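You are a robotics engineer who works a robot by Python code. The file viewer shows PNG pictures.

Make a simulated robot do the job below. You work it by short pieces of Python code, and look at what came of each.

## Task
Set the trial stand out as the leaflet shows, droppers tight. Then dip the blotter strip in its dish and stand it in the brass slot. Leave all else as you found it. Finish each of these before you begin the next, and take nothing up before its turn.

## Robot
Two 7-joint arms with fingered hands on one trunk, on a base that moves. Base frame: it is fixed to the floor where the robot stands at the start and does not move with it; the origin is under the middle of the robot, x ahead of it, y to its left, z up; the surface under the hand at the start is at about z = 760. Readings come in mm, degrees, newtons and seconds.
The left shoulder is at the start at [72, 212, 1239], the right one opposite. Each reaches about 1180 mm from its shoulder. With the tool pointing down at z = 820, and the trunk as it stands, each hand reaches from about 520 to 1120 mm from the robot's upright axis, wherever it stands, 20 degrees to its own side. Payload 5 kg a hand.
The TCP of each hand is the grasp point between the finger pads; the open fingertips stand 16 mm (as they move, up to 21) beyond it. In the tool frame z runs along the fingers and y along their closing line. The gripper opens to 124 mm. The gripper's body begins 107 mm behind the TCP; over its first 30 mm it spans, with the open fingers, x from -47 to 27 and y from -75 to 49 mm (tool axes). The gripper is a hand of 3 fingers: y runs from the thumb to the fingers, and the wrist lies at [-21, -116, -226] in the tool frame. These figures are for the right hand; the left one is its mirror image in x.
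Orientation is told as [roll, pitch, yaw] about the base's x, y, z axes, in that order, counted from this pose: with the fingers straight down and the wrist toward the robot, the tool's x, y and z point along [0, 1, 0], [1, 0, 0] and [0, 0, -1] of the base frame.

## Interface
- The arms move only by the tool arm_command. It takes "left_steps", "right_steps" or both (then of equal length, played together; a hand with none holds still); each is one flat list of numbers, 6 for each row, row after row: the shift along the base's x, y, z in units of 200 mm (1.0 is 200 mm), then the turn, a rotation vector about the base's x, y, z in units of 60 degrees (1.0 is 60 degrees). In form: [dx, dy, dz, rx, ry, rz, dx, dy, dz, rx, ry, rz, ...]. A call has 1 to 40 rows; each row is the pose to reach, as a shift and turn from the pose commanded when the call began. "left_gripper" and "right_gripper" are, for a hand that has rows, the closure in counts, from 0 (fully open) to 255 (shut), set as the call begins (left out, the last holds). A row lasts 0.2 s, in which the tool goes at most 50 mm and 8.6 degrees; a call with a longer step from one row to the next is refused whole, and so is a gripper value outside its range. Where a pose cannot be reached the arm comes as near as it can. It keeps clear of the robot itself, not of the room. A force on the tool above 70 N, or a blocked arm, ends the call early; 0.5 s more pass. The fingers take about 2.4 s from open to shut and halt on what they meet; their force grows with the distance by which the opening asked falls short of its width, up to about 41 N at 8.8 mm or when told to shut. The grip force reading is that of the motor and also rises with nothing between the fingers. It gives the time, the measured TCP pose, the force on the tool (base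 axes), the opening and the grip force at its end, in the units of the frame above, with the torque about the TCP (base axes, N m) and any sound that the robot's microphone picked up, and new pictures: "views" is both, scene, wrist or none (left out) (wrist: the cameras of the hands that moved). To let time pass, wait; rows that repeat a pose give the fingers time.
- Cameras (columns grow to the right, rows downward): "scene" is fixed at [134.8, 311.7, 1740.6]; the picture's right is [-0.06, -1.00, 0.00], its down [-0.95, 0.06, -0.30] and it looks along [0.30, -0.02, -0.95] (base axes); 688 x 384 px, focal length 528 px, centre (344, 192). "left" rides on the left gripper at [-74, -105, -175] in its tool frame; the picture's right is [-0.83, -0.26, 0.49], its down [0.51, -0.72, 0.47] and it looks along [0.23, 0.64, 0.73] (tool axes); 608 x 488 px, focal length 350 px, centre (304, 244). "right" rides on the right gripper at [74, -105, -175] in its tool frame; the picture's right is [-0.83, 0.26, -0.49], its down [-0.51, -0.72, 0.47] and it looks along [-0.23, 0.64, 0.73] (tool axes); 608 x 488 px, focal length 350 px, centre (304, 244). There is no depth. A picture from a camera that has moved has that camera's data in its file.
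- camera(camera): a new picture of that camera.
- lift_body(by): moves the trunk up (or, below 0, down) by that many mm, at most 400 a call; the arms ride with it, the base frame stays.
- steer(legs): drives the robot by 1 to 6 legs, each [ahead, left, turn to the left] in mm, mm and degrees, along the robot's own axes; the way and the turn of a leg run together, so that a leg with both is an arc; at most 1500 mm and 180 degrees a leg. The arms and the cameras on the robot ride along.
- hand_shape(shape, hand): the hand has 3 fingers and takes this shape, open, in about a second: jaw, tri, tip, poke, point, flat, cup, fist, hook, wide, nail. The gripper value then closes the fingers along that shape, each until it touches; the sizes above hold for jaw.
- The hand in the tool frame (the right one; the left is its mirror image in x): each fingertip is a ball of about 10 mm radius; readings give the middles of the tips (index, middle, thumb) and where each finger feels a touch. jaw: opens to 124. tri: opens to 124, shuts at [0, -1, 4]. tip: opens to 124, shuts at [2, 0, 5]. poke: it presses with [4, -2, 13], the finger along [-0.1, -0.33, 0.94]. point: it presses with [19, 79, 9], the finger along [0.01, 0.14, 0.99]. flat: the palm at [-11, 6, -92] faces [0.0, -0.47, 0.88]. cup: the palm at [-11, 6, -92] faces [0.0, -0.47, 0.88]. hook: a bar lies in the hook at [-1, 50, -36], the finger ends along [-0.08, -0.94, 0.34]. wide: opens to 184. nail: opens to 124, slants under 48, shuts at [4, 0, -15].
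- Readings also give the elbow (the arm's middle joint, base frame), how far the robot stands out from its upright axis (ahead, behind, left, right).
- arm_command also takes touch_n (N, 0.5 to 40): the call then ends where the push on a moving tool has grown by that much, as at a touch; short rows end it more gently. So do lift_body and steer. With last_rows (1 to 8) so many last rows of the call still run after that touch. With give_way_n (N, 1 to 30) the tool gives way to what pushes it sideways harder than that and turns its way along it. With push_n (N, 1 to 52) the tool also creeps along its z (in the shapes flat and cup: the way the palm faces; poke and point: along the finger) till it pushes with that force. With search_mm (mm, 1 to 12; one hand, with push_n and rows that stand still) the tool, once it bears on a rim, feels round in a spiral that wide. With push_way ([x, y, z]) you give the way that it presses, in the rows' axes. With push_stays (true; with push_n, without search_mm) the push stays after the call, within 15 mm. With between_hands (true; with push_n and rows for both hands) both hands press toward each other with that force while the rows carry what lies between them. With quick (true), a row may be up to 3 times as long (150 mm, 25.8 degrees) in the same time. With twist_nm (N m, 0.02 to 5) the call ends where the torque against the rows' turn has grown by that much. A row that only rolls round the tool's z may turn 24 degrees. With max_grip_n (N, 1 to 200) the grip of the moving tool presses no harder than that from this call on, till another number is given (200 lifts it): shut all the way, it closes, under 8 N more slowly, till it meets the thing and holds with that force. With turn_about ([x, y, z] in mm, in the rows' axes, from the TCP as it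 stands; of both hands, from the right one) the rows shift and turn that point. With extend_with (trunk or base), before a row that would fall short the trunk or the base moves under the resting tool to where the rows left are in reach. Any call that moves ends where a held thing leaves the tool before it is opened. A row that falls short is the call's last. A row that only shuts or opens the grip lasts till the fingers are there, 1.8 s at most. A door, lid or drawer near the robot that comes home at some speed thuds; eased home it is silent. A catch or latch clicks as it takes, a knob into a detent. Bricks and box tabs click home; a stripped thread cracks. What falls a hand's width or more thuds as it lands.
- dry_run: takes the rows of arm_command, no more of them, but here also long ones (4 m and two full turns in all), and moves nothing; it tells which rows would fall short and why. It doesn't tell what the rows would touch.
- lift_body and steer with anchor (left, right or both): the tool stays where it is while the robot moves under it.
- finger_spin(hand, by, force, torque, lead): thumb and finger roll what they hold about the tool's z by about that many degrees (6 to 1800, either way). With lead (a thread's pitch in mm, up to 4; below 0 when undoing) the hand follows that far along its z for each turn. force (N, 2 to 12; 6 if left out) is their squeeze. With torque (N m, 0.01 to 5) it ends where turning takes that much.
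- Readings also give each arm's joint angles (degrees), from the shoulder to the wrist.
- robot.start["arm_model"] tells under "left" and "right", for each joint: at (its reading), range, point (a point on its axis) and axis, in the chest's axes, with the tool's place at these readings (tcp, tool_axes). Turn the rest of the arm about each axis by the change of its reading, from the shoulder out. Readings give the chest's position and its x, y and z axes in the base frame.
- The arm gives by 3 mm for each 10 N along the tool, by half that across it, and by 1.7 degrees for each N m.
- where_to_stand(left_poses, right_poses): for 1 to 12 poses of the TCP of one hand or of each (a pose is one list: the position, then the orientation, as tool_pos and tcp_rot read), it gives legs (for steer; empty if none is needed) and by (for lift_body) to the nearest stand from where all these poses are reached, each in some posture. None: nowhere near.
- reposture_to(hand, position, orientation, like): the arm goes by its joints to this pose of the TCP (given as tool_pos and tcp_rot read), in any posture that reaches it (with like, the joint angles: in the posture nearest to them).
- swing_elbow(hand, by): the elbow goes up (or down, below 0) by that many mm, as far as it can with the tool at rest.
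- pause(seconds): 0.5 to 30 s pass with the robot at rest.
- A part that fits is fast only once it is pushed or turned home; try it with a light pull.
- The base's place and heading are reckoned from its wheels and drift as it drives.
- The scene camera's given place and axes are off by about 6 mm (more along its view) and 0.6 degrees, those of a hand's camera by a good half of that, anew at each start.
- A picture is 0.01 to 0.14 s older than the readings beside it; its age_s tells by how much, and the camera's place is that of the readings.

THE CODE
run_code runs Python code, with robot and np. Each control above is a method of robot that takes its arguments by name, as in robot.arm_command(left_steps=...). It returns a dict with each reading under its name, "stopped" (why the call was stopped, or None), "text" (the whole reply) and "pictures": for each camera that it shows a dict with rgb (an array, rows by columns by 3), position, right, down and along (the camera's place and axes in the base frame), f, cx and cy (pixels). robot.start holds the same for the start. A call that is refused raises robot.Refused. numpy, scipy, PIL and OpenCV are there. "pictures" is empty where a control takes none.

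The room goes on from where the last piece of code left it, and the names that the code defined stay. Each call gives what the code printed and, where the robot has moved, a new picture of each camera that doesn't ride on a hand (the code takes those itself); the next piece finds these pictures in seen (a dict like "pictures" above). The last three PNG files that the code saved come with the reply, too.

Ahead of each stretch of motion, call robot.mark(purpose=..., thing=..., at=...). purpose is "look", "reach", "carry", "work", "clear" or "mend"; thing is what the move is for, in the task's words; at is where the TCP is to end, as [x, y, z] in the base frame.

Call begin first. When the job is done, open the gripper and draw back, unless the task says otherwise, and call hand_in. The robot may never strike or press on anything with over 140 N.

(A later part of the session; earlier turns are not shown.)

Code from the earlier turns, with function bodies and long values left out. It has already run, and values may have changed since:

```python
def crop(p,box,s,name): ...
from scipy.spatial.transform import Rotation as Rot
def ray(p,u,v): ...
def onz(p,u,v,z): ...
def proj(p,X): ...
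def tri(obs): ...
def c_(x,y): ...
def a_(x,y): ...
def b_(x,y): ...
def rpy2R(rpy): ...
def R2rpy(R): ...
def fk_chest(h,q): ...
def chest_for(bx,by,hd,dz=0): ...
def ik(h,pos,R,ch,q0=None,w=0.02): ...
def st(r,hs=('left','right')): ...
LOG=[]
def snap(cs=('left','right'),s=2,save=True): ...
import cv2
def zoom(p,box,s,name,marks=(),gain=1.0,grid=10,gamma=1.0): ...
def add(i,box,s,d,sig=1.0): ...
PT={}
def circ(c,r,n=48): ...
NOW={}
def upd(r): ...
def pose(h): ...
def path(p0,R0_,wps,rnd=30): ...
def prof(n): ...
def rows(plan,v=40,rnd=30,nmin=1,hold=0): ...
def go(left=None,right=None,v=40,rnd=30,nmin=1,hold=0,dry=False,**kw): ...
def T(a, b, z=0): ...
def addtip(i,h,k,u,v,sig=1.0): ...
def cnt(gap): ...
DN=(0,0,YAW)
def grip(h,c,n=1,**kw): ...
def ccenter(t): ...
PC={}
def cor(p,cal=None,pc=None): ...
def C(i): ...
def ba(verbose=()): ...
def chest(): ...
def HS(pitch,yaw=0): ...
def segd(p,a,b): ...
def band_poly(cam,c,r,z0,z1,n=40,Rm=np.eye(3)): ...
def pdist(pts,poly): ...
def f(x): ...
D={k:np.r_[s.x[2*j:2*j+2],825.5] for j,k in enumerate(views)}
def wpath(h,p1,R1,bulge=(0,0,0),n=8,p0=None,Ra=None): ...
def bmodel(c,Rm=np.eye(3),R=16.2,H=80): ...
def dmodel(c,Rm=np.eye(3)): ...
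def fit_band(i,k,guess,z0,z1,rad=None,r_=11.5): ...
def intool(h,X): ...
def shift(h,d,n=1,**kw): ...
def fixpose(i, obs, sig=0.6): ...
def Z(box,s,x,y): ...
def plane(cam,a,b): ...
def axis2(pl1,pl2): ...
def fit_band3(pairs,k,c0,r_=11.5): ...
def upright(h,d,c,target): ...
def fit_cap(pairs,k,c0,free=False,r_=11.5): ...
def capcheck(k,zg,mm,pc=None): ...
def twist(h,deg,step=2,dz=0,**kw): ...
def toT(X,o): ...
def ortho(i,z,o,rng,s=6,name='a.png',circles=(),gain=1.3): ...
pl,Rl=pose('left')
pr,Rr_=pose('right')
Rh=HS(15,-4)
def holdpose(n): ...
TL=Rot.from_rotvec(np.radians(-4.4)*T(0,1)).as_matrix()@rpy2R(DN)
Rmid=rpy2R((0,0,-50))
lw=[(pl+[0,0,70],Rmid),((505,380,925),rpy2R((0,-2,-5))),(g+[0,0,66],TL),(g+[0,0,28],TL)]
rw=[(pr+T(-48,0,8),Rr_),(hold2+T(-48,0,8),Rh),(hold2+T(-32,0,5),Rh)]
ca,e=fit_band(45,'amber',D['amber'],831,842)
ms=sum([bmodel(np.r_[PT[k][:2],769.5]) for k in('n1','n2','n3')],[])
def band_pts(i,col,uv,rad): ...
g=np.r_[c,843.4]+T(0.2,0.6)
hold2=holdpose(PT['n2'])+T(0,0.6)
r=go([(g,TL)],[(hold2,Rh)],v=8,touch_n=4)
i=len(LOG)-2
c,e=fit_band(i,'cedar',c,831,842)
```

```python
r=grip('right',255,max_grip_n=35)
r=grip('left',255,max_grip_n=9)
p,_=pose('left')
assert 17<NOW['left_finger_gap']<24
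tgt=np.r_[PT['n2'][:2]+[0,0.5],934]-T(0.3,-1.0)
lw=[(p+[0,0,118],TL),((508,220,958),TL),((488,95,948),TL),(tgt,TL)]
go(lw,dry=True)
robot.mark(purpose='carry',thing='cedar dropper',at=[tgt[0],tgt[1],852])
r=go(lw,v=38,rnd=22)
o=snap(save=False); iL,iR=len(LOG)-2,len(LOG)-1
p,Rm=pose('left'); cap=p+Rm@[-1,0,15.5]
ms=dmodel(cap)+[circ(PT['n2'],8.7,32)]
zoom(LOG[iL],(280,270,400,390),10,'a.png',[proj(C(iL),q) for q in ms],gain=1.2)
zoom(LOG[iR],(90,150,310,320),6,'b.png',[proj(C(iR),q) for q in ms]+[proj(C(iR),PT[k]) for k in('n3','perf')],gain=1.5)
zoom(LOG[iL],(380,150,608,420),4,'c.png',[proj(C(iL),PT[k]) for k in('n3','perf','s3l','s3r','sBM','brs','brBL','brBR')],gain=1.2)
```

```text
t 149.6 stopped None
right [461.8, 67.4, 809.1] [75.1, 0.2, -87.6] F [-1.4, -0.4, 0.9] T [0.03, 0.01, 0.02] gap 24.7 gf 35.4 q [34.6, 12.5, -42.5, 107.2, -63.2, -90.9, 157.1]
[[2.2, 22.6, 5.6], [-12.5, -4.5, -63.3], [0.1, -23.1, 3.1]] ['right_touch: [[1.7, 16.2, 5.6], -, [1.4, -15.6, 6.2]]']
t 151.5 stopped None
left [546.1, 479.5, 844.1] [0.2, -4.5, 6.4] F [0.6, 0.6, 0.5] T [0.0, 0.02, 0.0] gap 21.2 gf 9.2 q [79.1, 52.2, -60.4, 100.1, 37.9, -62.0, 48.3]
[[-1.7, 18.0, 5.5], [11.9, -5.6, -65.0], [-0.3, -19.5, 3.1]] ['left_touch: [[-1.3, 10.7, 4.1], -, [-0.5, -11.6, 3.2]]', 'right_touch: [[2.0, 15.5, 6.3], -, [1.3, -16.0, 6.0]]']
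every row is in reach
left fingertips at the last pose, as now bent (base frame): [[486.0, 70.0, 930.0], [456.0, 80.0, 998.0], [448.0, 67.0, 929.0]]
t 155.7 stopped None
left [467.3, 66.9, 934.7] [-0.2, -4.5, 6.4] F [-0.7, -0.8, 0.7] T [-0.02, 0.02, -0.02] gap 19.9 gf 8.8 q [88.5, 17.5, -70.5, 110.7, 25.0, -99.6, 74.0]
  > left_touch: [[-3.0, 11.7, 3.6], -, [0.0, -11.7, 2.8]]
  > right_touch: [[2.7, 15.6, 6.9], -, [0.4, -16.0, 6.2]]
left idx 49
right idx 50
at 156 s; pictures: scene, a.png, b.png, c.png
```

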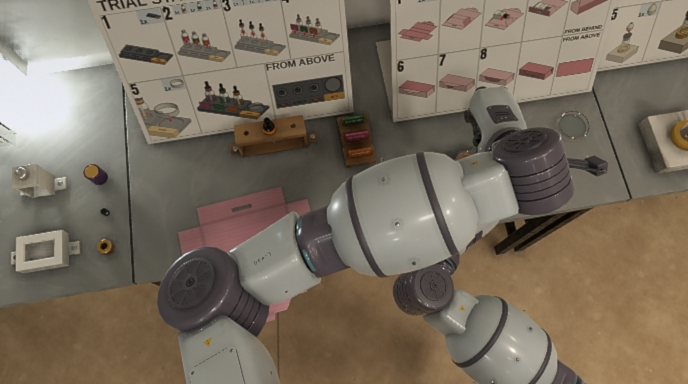

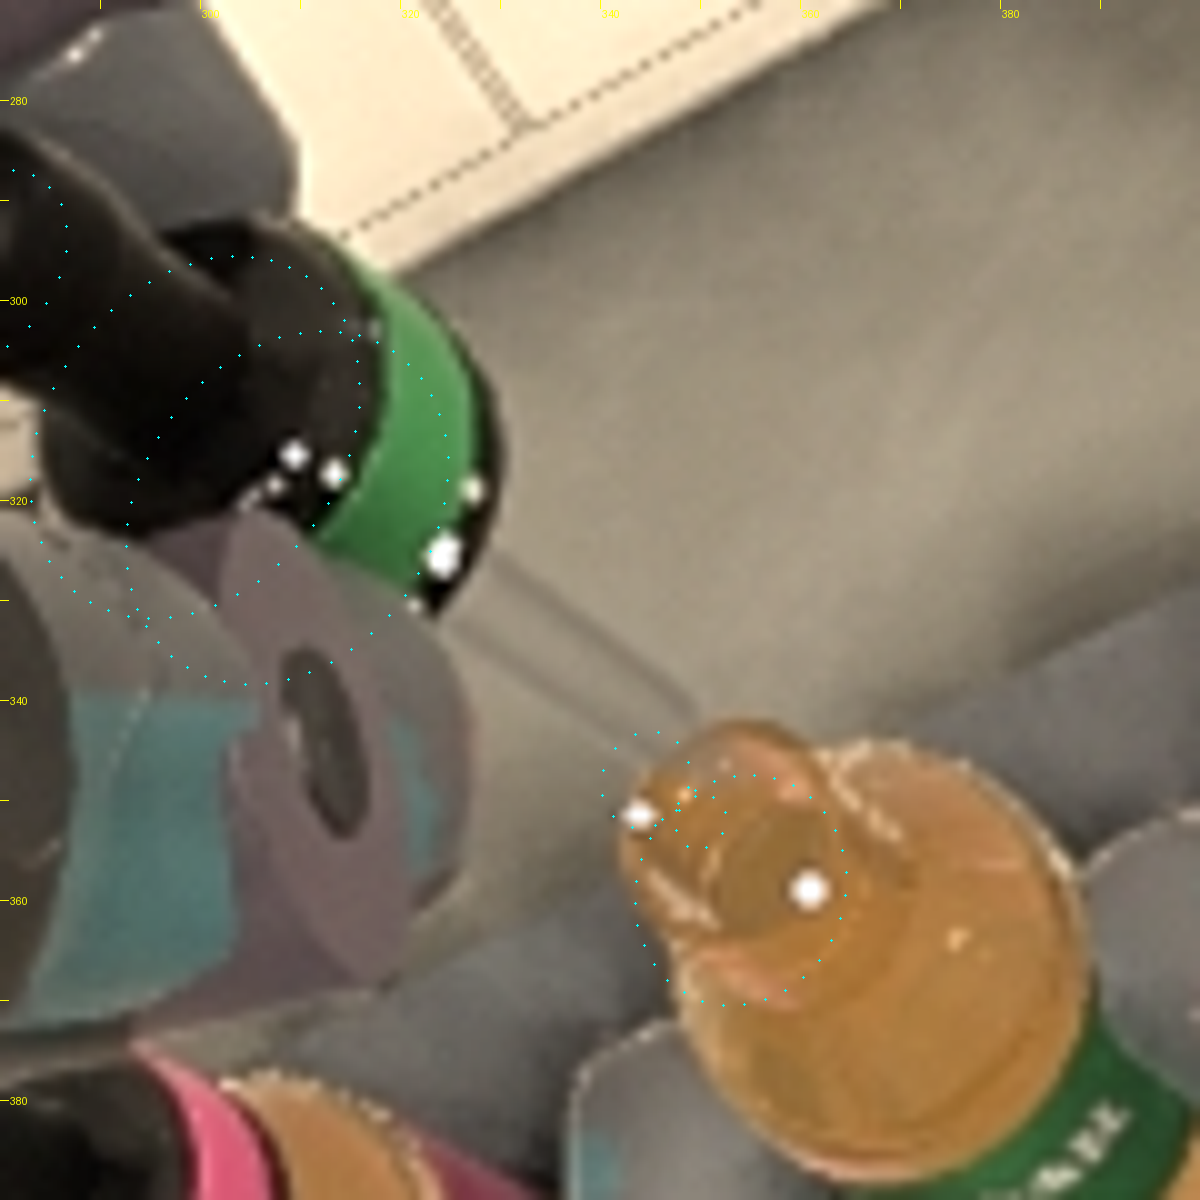

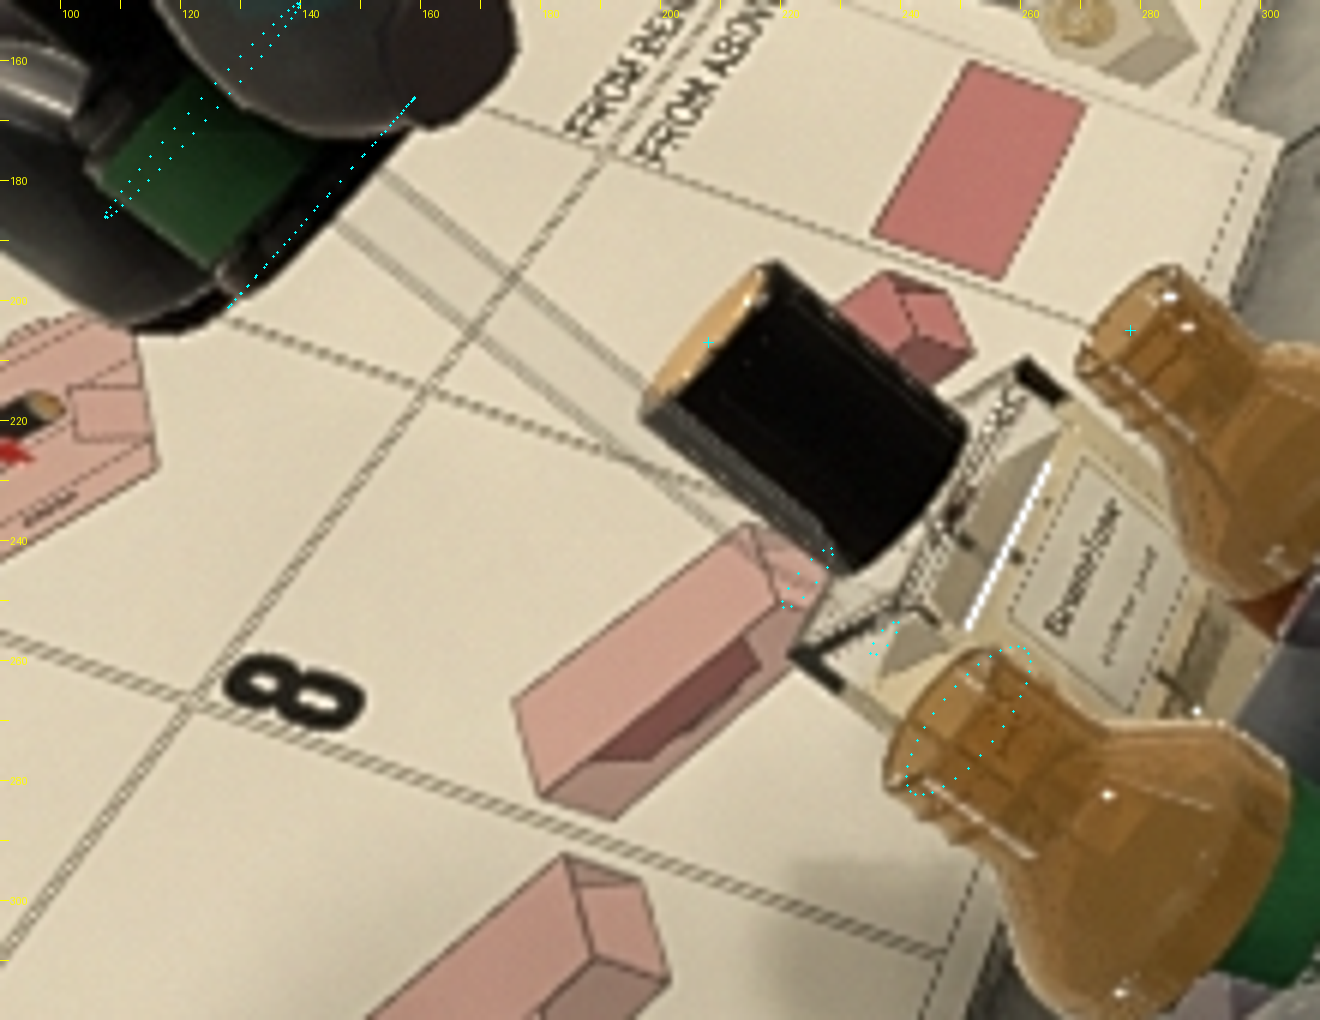

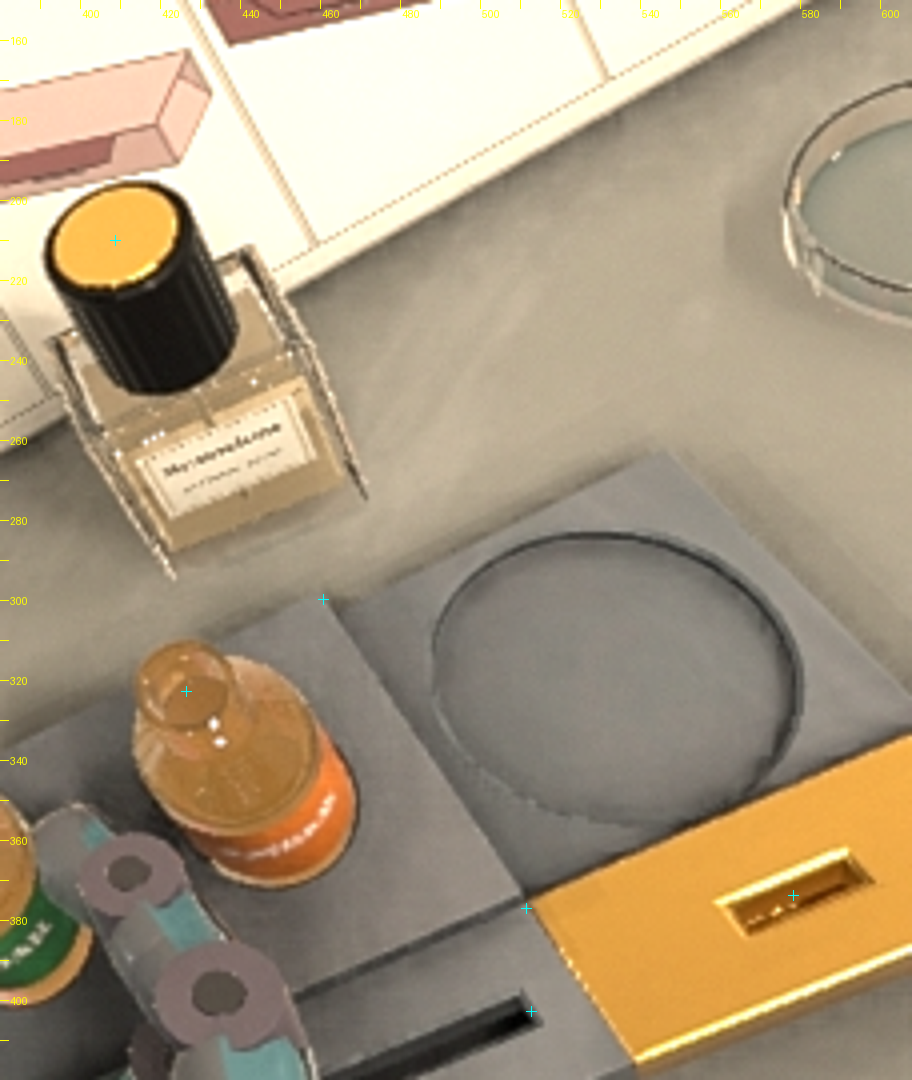

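```python
lb=(280,270);rb=(90,150);cb=(380,150)
fixpose(49,[(PT['perf'],Z(cb,4,114,236)),(PT['brs'],Z(cb,4,794,892)),(PT['brBL'],Z(cb,4,528,905)),(PT['s3r'],Z(cb,4,532,1007)),(PT['sBM'],Z(cb,4,322,596)),(PT['sBR'],Z(cb,4,662,449))])
fixpose(50,[(PT['perf'],Z(rb,6,707,337)),(PT['lf2BR'],Z(rb,6,1283,140)),(PT['n3'],Z(rb,6,1131,322))])
mouth=tri([(C(49),*Z(lb,10,723,832)),(C(50),*Z(rb,6,944,719))]);print('mouth',mouth)
plL=plane(C(49),(Z(lb,10,520,570)+Z(lb,10,465,640))/2,(Z(lb,10,690,703)+Z(lb,10,645,765))/2)
plR=plane(C(50),(Z(rb,6,390,177)+Z(rb,6,345,229))/2,(Z(rb,6,765,486)+Z(rb,6,728,532))/2)
d,at=axis2(plL,plR);print(d*100,at(926),at(858),'tcp',pose('left')[0])
print(fit_cap([(49,28),(50,30)],'cedar',cap+[0,0,8.5]))
```

```text
49 [-0.42, 0.25, -0.44, 0.03, 0.0, -0.01] [ 0.2  0.3 -0.   0.  -0.2 -0.1 -0.1  0.4  0.4  0.2 -0.2 -1. ]
50 [0.29, 0.57, -0.6, -0.03, 0.02, -0.05] [ 0.1  0.1  0.1 -0.2 -0.1  0.3]
mouth (array([471.5,  68.3, 850. ]), [0.2, 0.2])
[ -2.9   0.1 100. ] [469.   63.8 926. ] [471.   63.7 858. ] tcp [467.3  66.9 934.7]
(array([468.6,  63.1, 929.6,   0. ,  -0. ]), np.float64(0.7299561933538685))
at 156 s; pictures: none, as the robot has not moved
```

```python
c=at(927); m=mouth[0]
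p1,R1_=upright('left',d,c,np.r_[m[:2],922])
print(p1,R2rpy(R1_))
r=go([(p1,R1_),(p1-[0,0,57],R1_)],v=10,rnd=4,touch_n=3)
o=snap(save=False); iL,iR=len(LOG)-2,len(LOG)-1; PC[iR]=PC[50]
x,e=fit_cap([(iL,28),(iR,24)],'cedar',np.r_[m[:2],866]);print(x,e,m)
ms=dmodel(np.r_[m[:2],x[2]-8.5])[:3]+bmodel(np.r_[m[:2],770])
zoom(LOG[iL],(260,270,390,390),8,'a.png',[proj(C(iL),q) for q in ms],gain=1.2)
zoom(LOG[iR],(170,190,330,330),8,'b.png',[proj(C(iR),q) for q in ms],gain=1.6,gamma=0.8)
zoom(LOG[iL],(330,100,608,400),3.5,'c.png',[proj(C(iL),PT[k]) for k in('n3','perf','s3l','s3r','sBM','brs','brBL','brBR','sBR')],gain=1.2)
```

```text
[470.   71.4 929.7] [ 0.  -2.9  6.4]
t 159.1 stopped None
left [470.3, 74.1, 871.1] [0.2, -2.7, 6.5] F [0.0, -0.2, 0.0] T [0.01, 0.03, 0.04] gap 19.8 gf 9.1 q [85.2, 18.7, -73.2, 107.8, 23.1, -94.8, 74.3]
  > left_touch: [[-2.7, 11.7, 4.2], -, [-1.2, -10.3, 3.6]]
  > right_touch: [[2.7, 15.9, 7.1], -, [1.1, -16.2, 6.7]]
left idx 51
right idx 52
[470.4  70.6 865.   -0.   -0. ] 0.7126658839629879 [471.5  68.3 850. ]
at 159 s; pictures: scene, a.png, b.png, c.png
```

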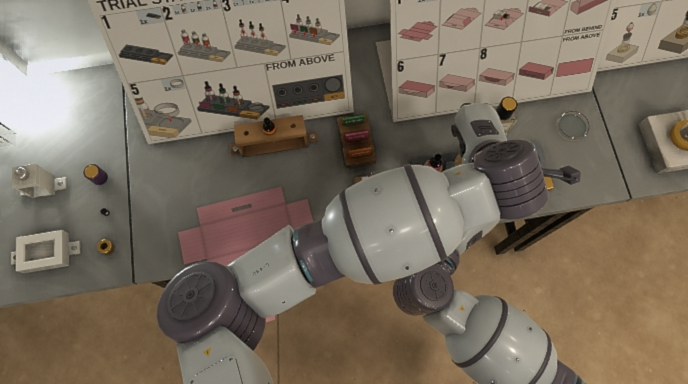

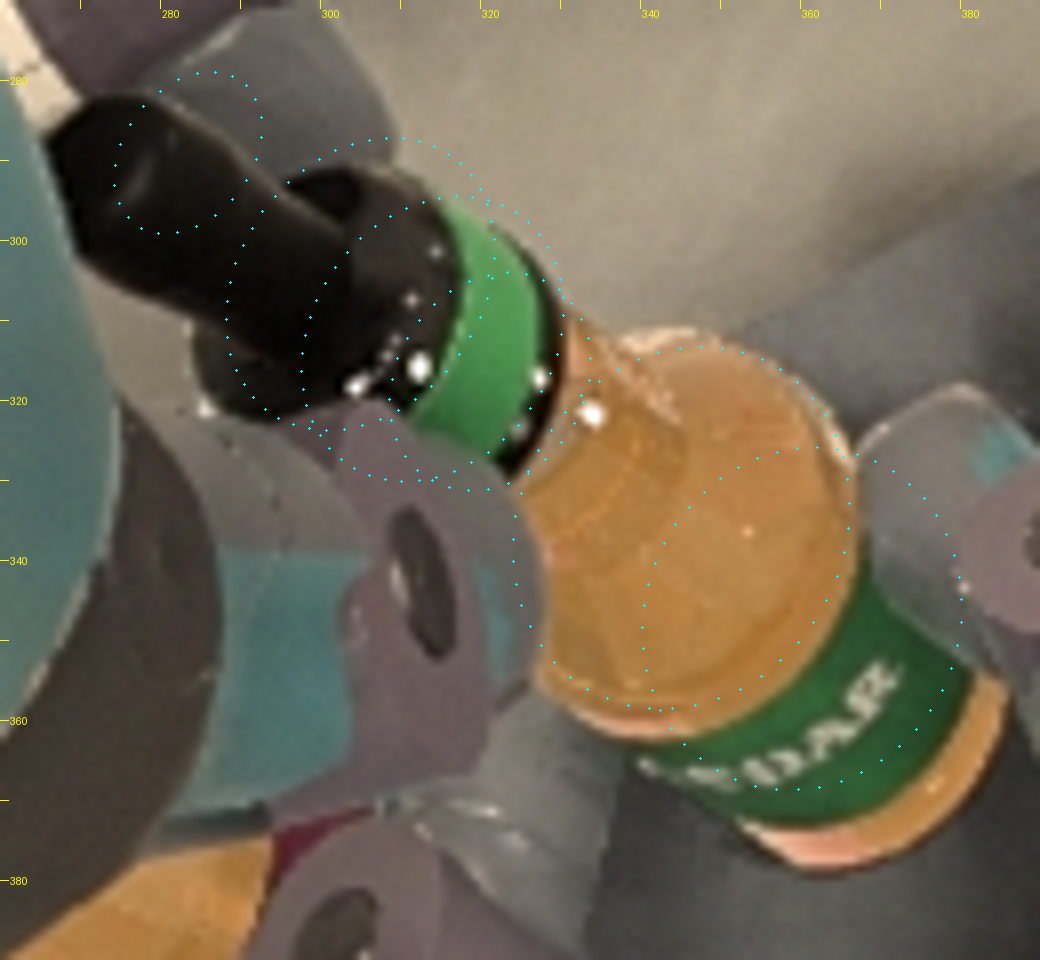

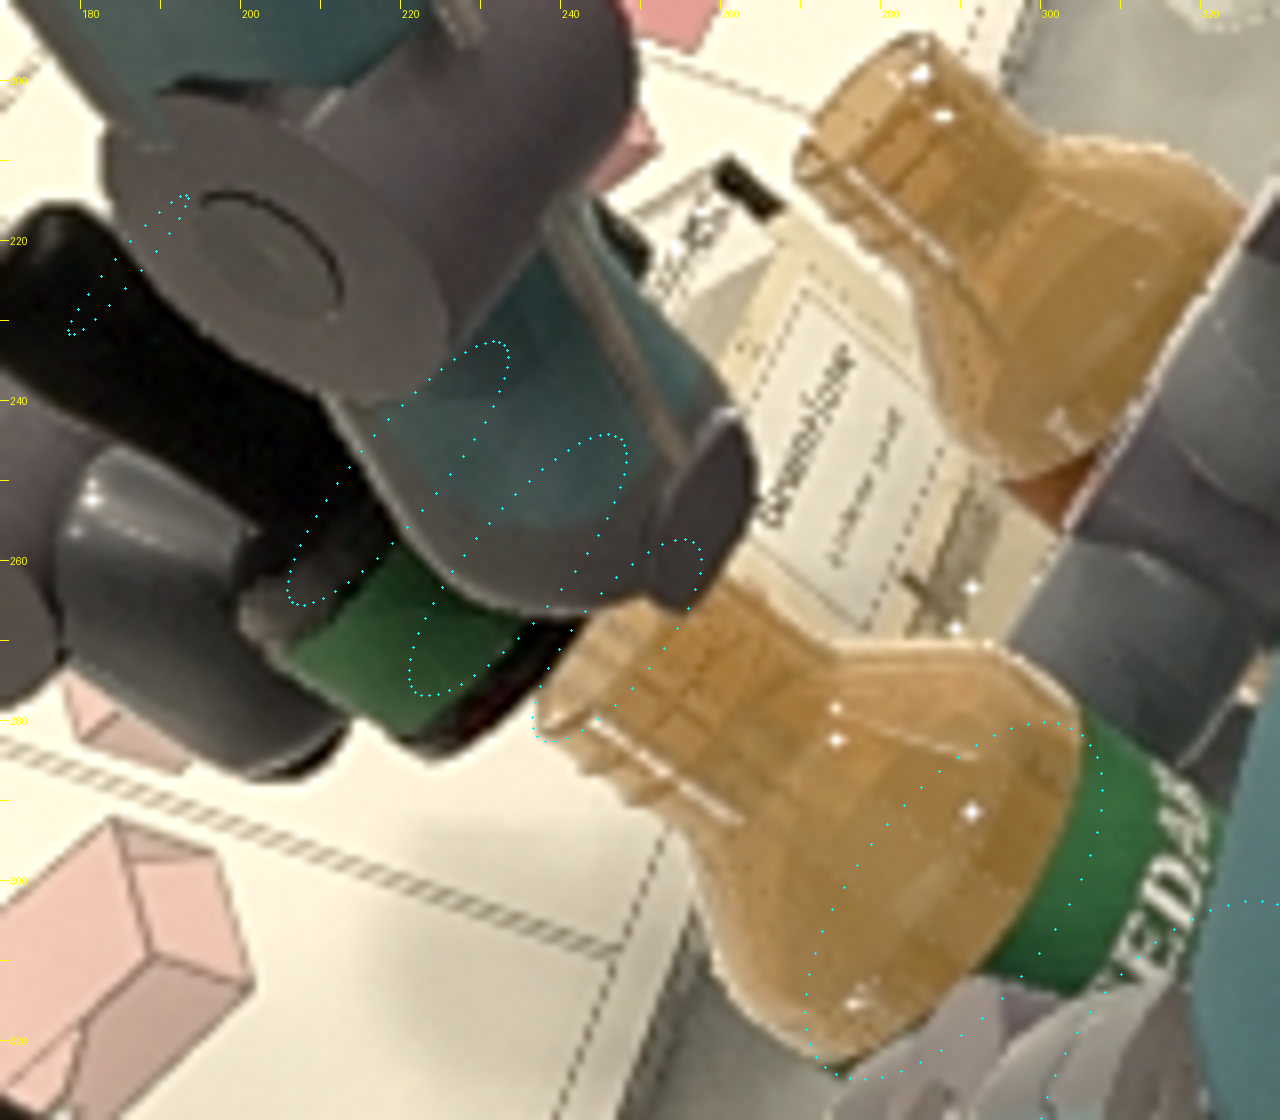

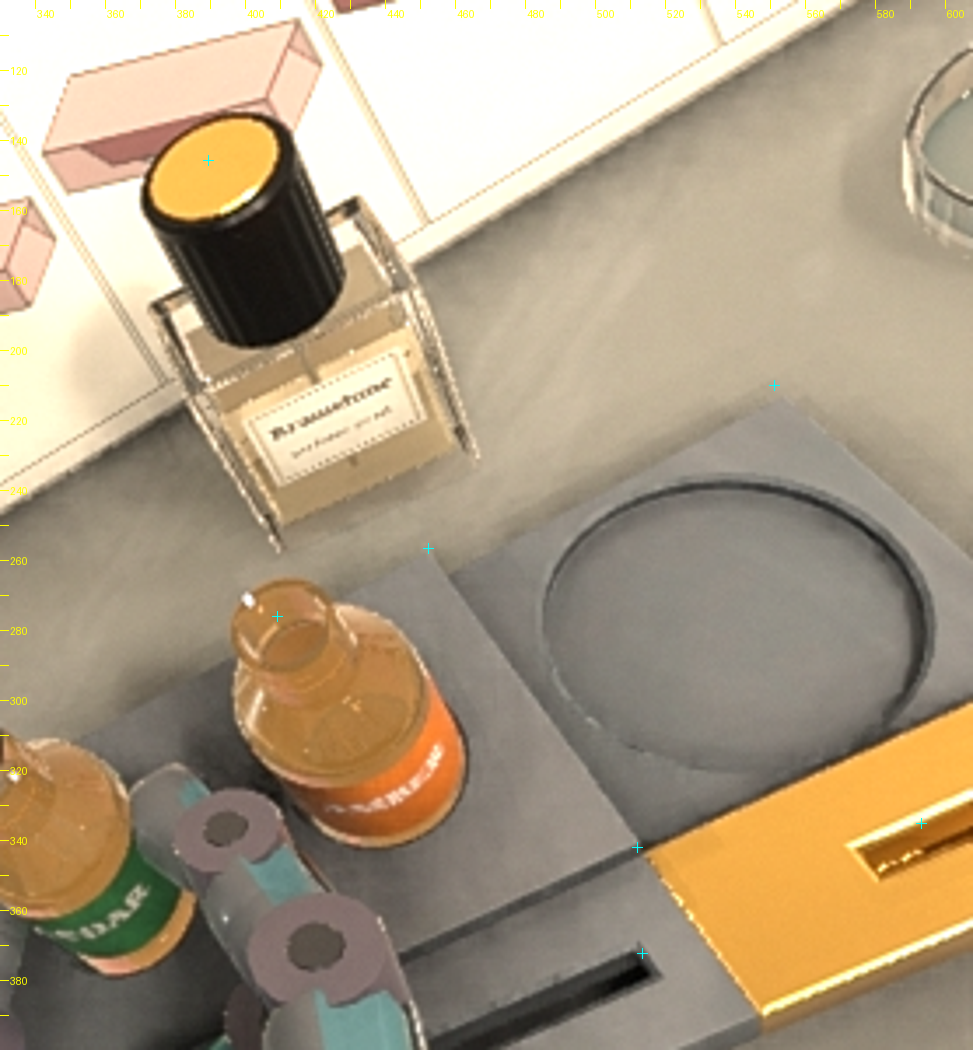

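```python
cb=(330,100)
fixpose(51,[(PT['perf'],Z(cb,3.5,214,168)),(PT['brs'],Z(cb,3.5,925,832)),(PT['brBL'],Z(cb,3.5,641,858)),(PT['s3r'],Z(cb,3.5,650,960)),(PT['sBM'],Z(cb,3.5,433,554)),(PT['sBR'],Z(cb,3.5,781,396)),(PT['n3'],Z(cb,3.5,283,626))])
x,e=fit_cap([(51,28),(52,24)],'cedar',np.r_[m[:2],865]);print(x,e,m)
x2,e=fit_cap([(51,28),(52,24)],'cedar',np.r_[m[:2],865],free=True);print(x2,e)
ms=dmodel(x[:3]-[0,0,8.5])[:3]+bmodel(np.r_[m[:2],770])+[circ(np.r_[m[:2],836],8.5,32)]
zoom(LOG[51],(260,270,390,390),8,'a.png',[proj(C(51),q) for q in ms],gain=1.2)
zoom(LOG[52],(170,190,330,330),8,'b.png',[proj(C(52),q) for q in ms],gain=1.6,gamma=0.8)
```

```text
51 [0.99, 0.18, 1.3, -0.03, -0.03, 0.08] [ 0.1  0.1  0.5  0.3  0.3 -0.7 -0.9  0.4 -0.1  0.4 -0.4 -0.7  0.  -0.3]
[472.2  71.3 865.   -0.   -0. ] 0.7939572749425401 [471.5  68.3 850. ]
[471.4  70.9 866.   -4.   -2.2] 0.34813480582190726
at 159 s; pictures: a.png, b.png
```

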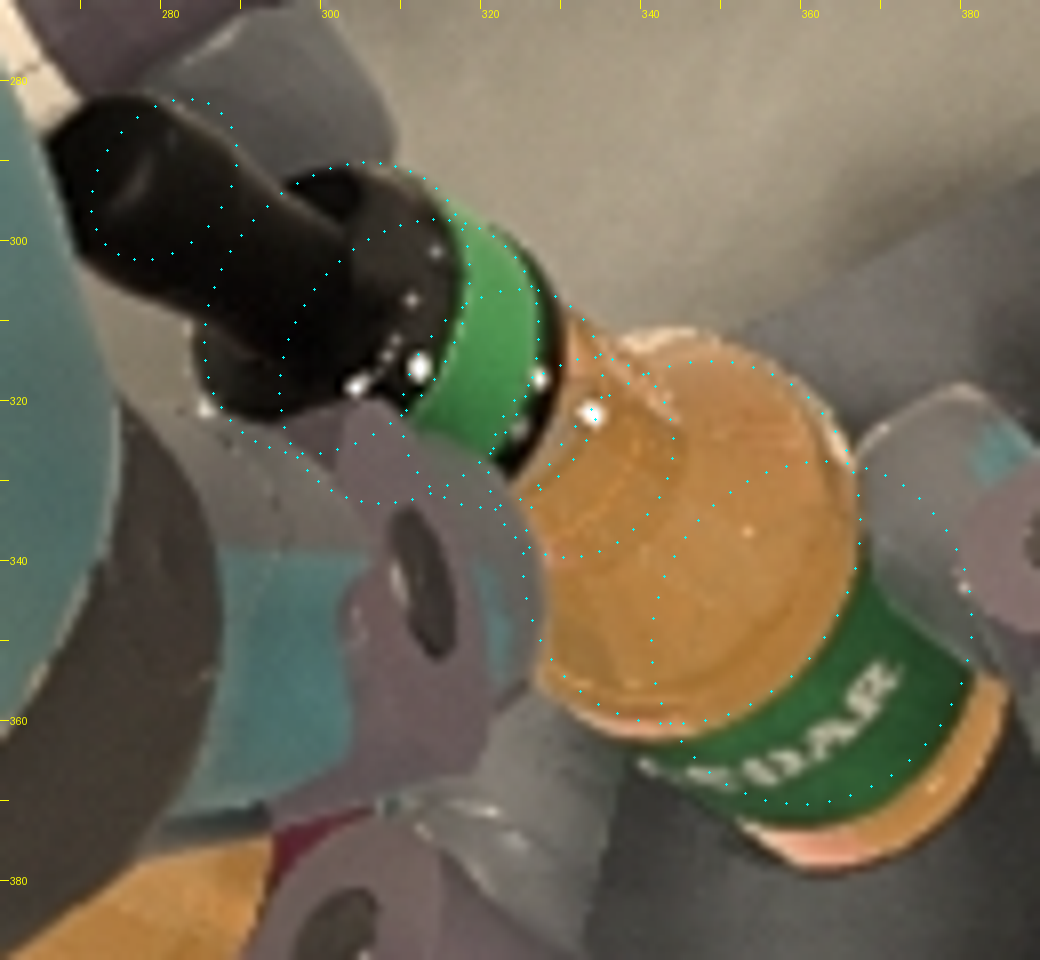

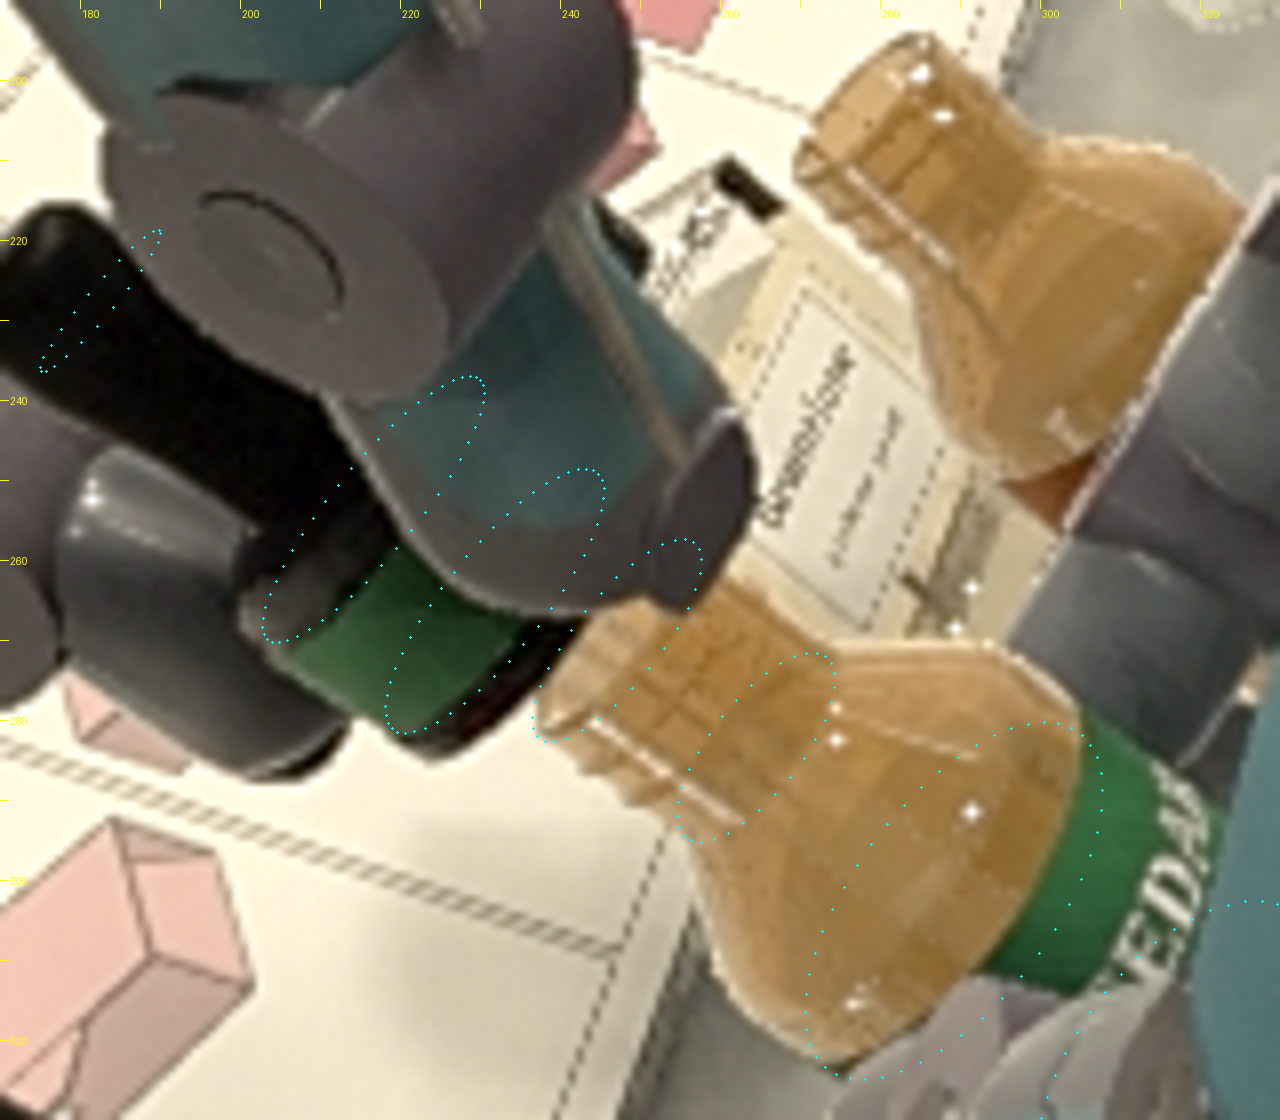

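```python
p,Rm=pose('left')
r=go([(p+[-0.3,-2.5,-2],Rm),(p+[-0.3,-2.5,-23],Rm)],v=3.5,rnd=1,touch_n=2.5)
capcheck('cedar',NOW['left_tool_pos'][2]-6.5,m,PC[50])
```

```text
t 161.4 stopped stopped in row 9 (left hand): the force on the tool changed by as much as was asked; the commanded pose now lies on the row's line, as far along as the tool got
left [470.0, 72.7, 855.8] [0.2, -2.7, 6.5] F [-0.1, -0.6, 1.0] T [-0.01, 0.03, -0.03] gap 18.1 gf 8.8 q [84.0, 18.4, -73.6, 106.9, 21.8, -93.8, 74.4]
  > left_touch: [[-1.9, 11.3, 3.9], -, [-0.8, -11.5, 4.4]]
  > right_touch: [[2.5, 16.3, 6.5], -, [1.5, -15.6, 6.1]]
left idx 53
right idx 54
band centre [471.4  69.2 848.9] 0.38
at 161 s; pictures: scene, a.png, b.png
```

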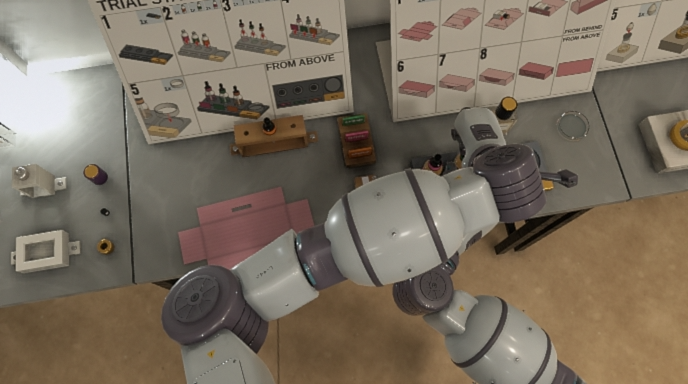

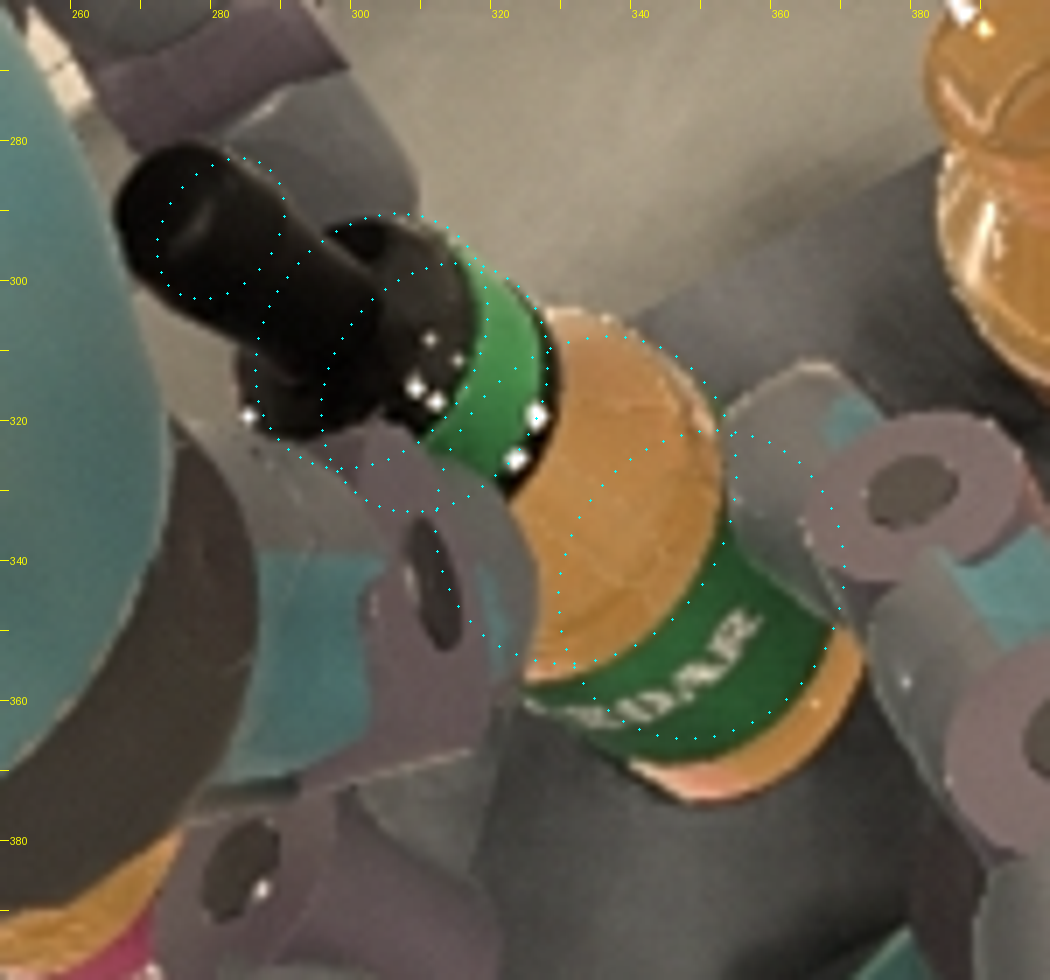

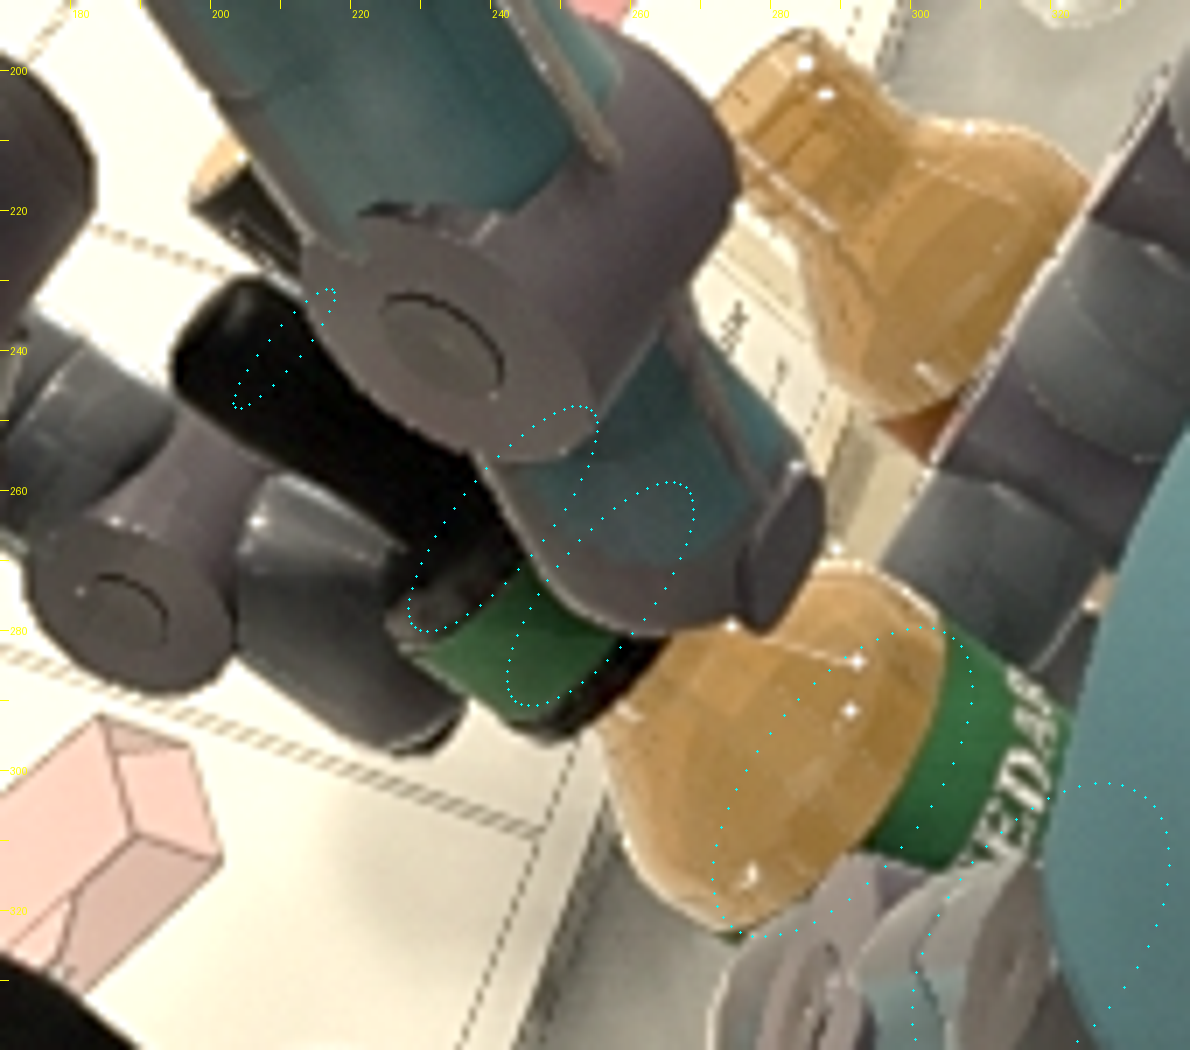

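```python
c,e=fit_band(53,'cedar',m,843.4,854.4,rad=26);print(c,e,intool('left',np.r_[c,849]))
DN18=(0,0,17)
g=np.r_[c,853.0]-rpy2R(DN18)@[-0.9,-0.3,0]
robot.mark(purpose='work',thing='cedar dropper',at=(g-[0,0,3]).tolist())
r=grip('left',cnt(27))
go([(g,DN18)],dry=True)
r=go([(g,DN18)],v=30)
r=upd(robot.finger_spin(hand='left',by=720,force=8,torque=0.12,lead=3))
st(r);print(r['text'].split('chest axes')[1])
capcheck('cedar',846,m,PC[50])
```

```text
[471.4  69.1] 0.3011130061422894 [-3.7  0.6  6.8]
t 162.9 stopped None
left [470.2, 71.2, 855.8] [0.2, -2.7, 6.5] F [0.0, -0.1, -0.2] T [0.04, -0.02, 0.01] gap 27.4 gf 0.0 q [84.0, 18.3, -73.7, 106.8, 21.7, -93.8, 74.5]
[[-2.7, 23.5, 4.5], [13.4, -4.8, -61.8], [-0.2, -24.0, 3.8]] ['right_touch: [[2.6, 16.0, 6.8], -, [1.3, -16.0, 6.1]]']
every row is in reach
left fingertips at the last pose, as now bent (base frame): [[495.0, 76.0, 848.0], [463.0, 81.0, 914.0], [448.0, 64.0, 850.0]]
t 163.9 stopped None
left [471.0, 70.6, 852.7] [-0.1, 0.0, 16.7] F [0.0, 1.2, 0.8] T [0.02, 0.0, -0.04] gap 27.7 gf 0.0 q [82.8, 15.2, -71.5, 104.0, 21.3, -101.0, 80.8]
  > right_touch: [[1.8, 16.5, 6.7], -, [0.7, -15.8, 6.3]]
t 232.2 stopped None
left [476.0, 80.1, 854.6] [1.5, 0.0, -168.4] F [0.1, -0.2, -0.7] T [0.0, 0.01, 0.0] gap 31.3 gf 0.1 q [91.5, 2.8, -63.8, 60.7, 89.2, -115.2, -116.3]
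right [460.7, 67.2, 811.4] [75.2, 0.2, -87.7] F [-1.0, -0.1, 3.2] T [0.0, -0.02, 0.0] gap 23.6 gf 35.2 q [34.5, 12.5, -42.6, 107.3, -63.3, -91.0, 157.1]
: [[0.8844, 0.1048, -0.4547], [-0.1177, 0.9931, 0.0], [0.4516, 0.0535, 0.8906]]
fingers rolled: 679.0
strokes: 17
left idx 55
right idx 56
band centre [475.1  68.1 844.7] 0.76
at 232 s; pictures: scene, a.png, b.png
```

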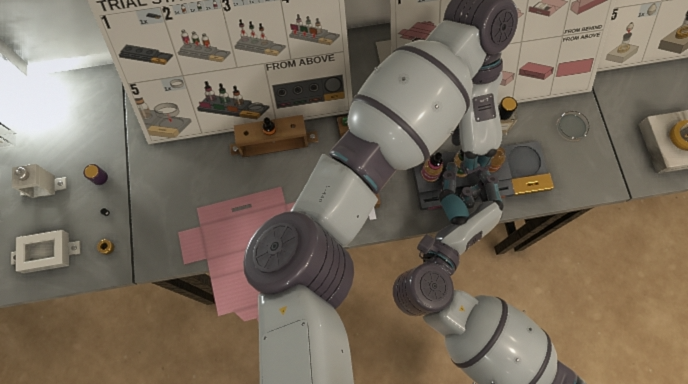

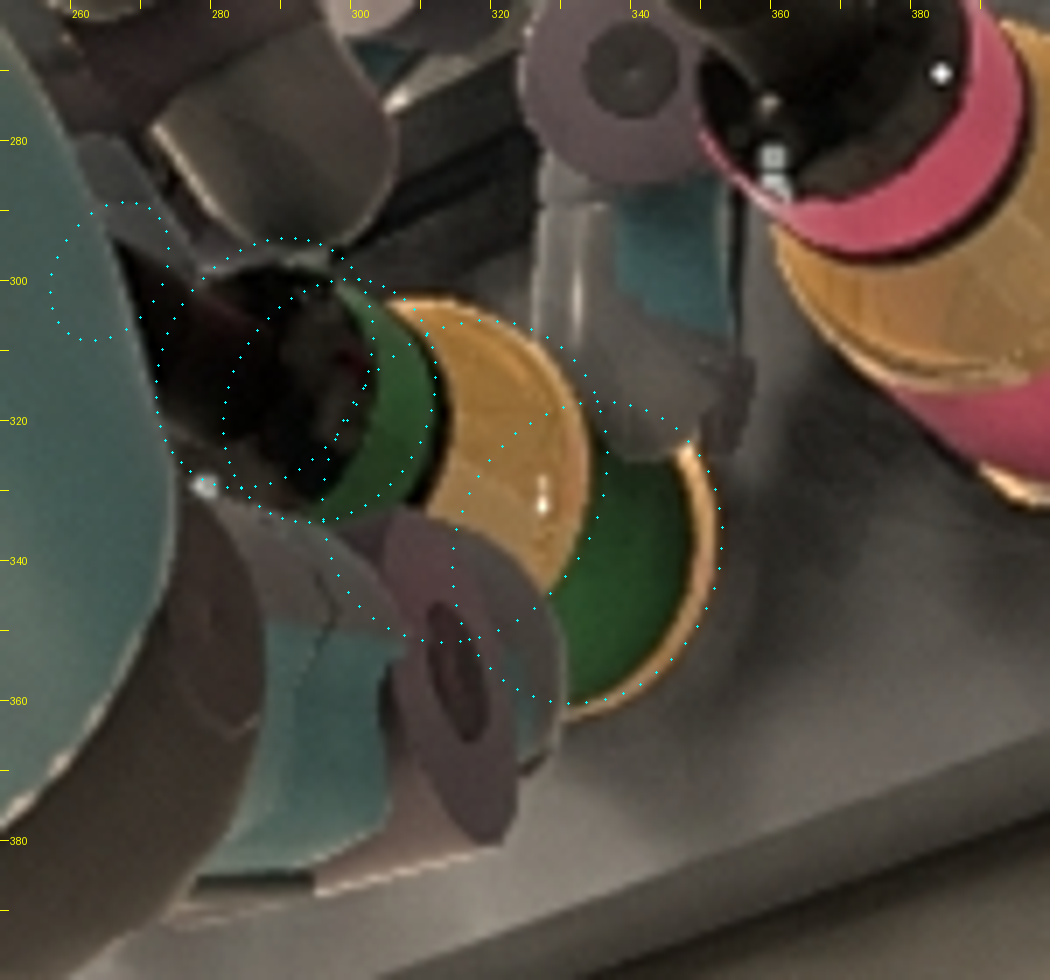

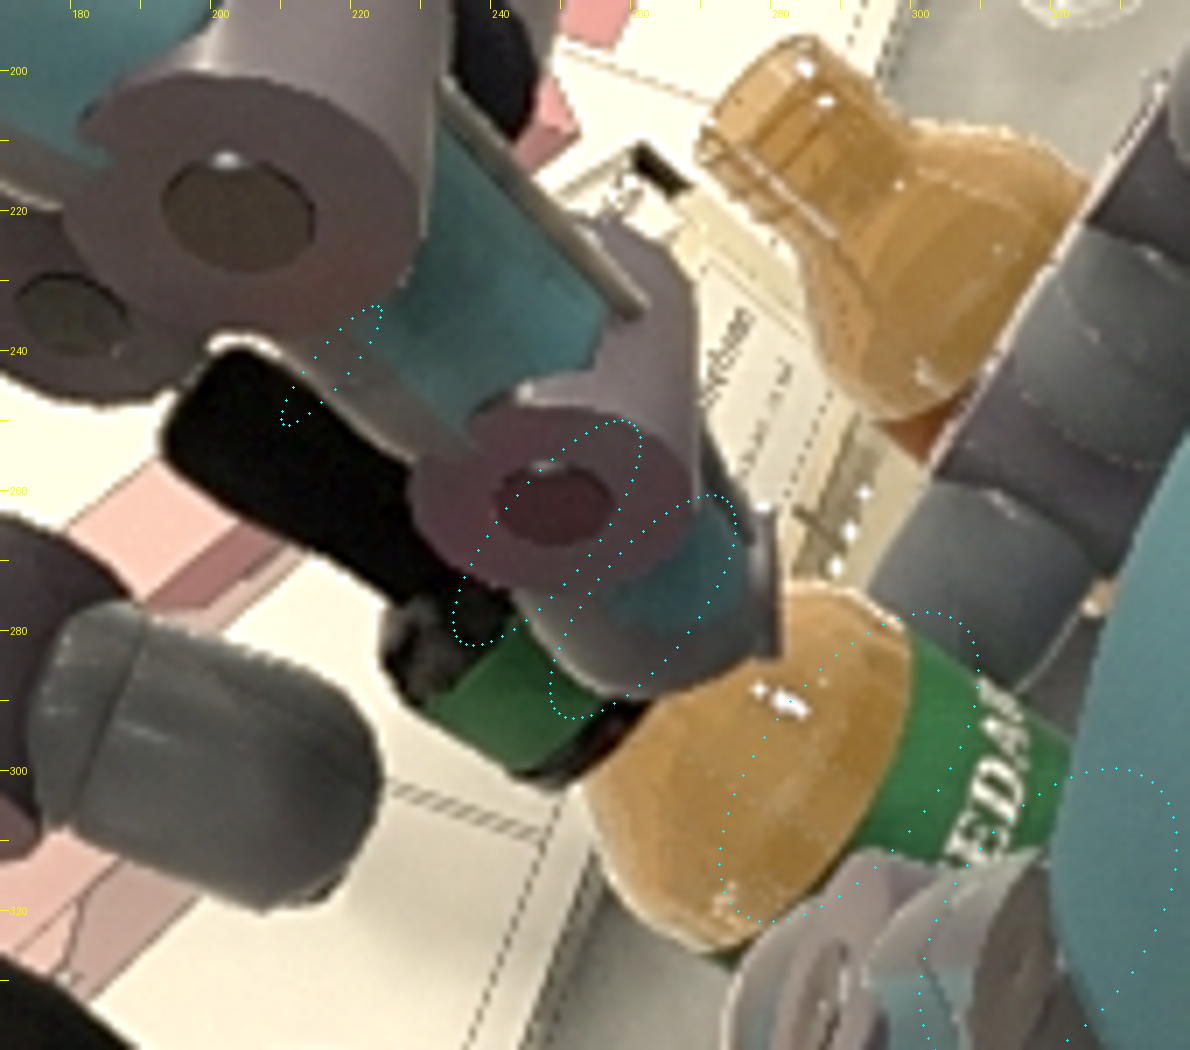

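```python
print(r['text'])
o=snap(('scene','left','right'))
```

```text
clock: 232.2
left_tool_pos: [476.0, 80.1, 854.6]
left_tcp_rot: [1.5, 0.0, -168.4]
left_wrist_force: [0.1, -0.2, -0.7]
left_mean force: [0.54, 1.14, 0.07]
left_torque: [0.0, 0.01, 0.0]
left_finger_gap: 31.3
left_finger_force: 0.1
left_shape: tip
left_fingertips: [[-1.0, 25.4, 4.8], [11.8, -3.9, -57.0], [-0.3, -26.1, 3.5]]
left_joint angles: [91.5, 2.8, -63.8, 60.7, 89.2, -115.2, -116.3]
left_elbow: [248.6, 367.4, 1047.3]
right_tool_pos: [460.7, 67.2, 811.4]
right_tcp_rot: [75.2, 0.2, -87.7]
right_wrist_force: [-1.0, -0.1, 3.2]
right_mean force: [-1.72, -1.71, 1.89]
right_torque: [0.0, -0.02, 0.0]
right_finger_gap: 23.6
right_finger_force: 35.2
right_shape: tip
right_fingertips: [[2.0, 19.8, 4.2], [-12.2, -3.7, -71.3], [0.2, -22.0, 3.4]]
right_touch: [[2.0, 14.7, 5.9], -, [0.5, -15.7, 6.4]]
right_joint angles: [34.5, 12.5, -42.6, 107.3, -63.3, -91.0, 157.1]
right_elbow: [-41.0, -168.1, 775.7]
trunk travel left (down, up): [-435.0, 129.0]
robot x, y, heading: [-233.4, 103.5, 6.7]
stands out: [885.0, 260.0, 298.0, 374.0]
chest position: [-180.7, 110.3, 1249.4]
chest axes: [[0.8844, 0.1048, -0.4547], [-0.1177, 0.9931, 0.0], [0.4516, 0.0535, 0.8906]]
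fingers rolled: 679.0
strokes: 17
scene idx 57
left idx 58
right idx 59
at 232 s; pictures: scene.png, left.png, right.png
```

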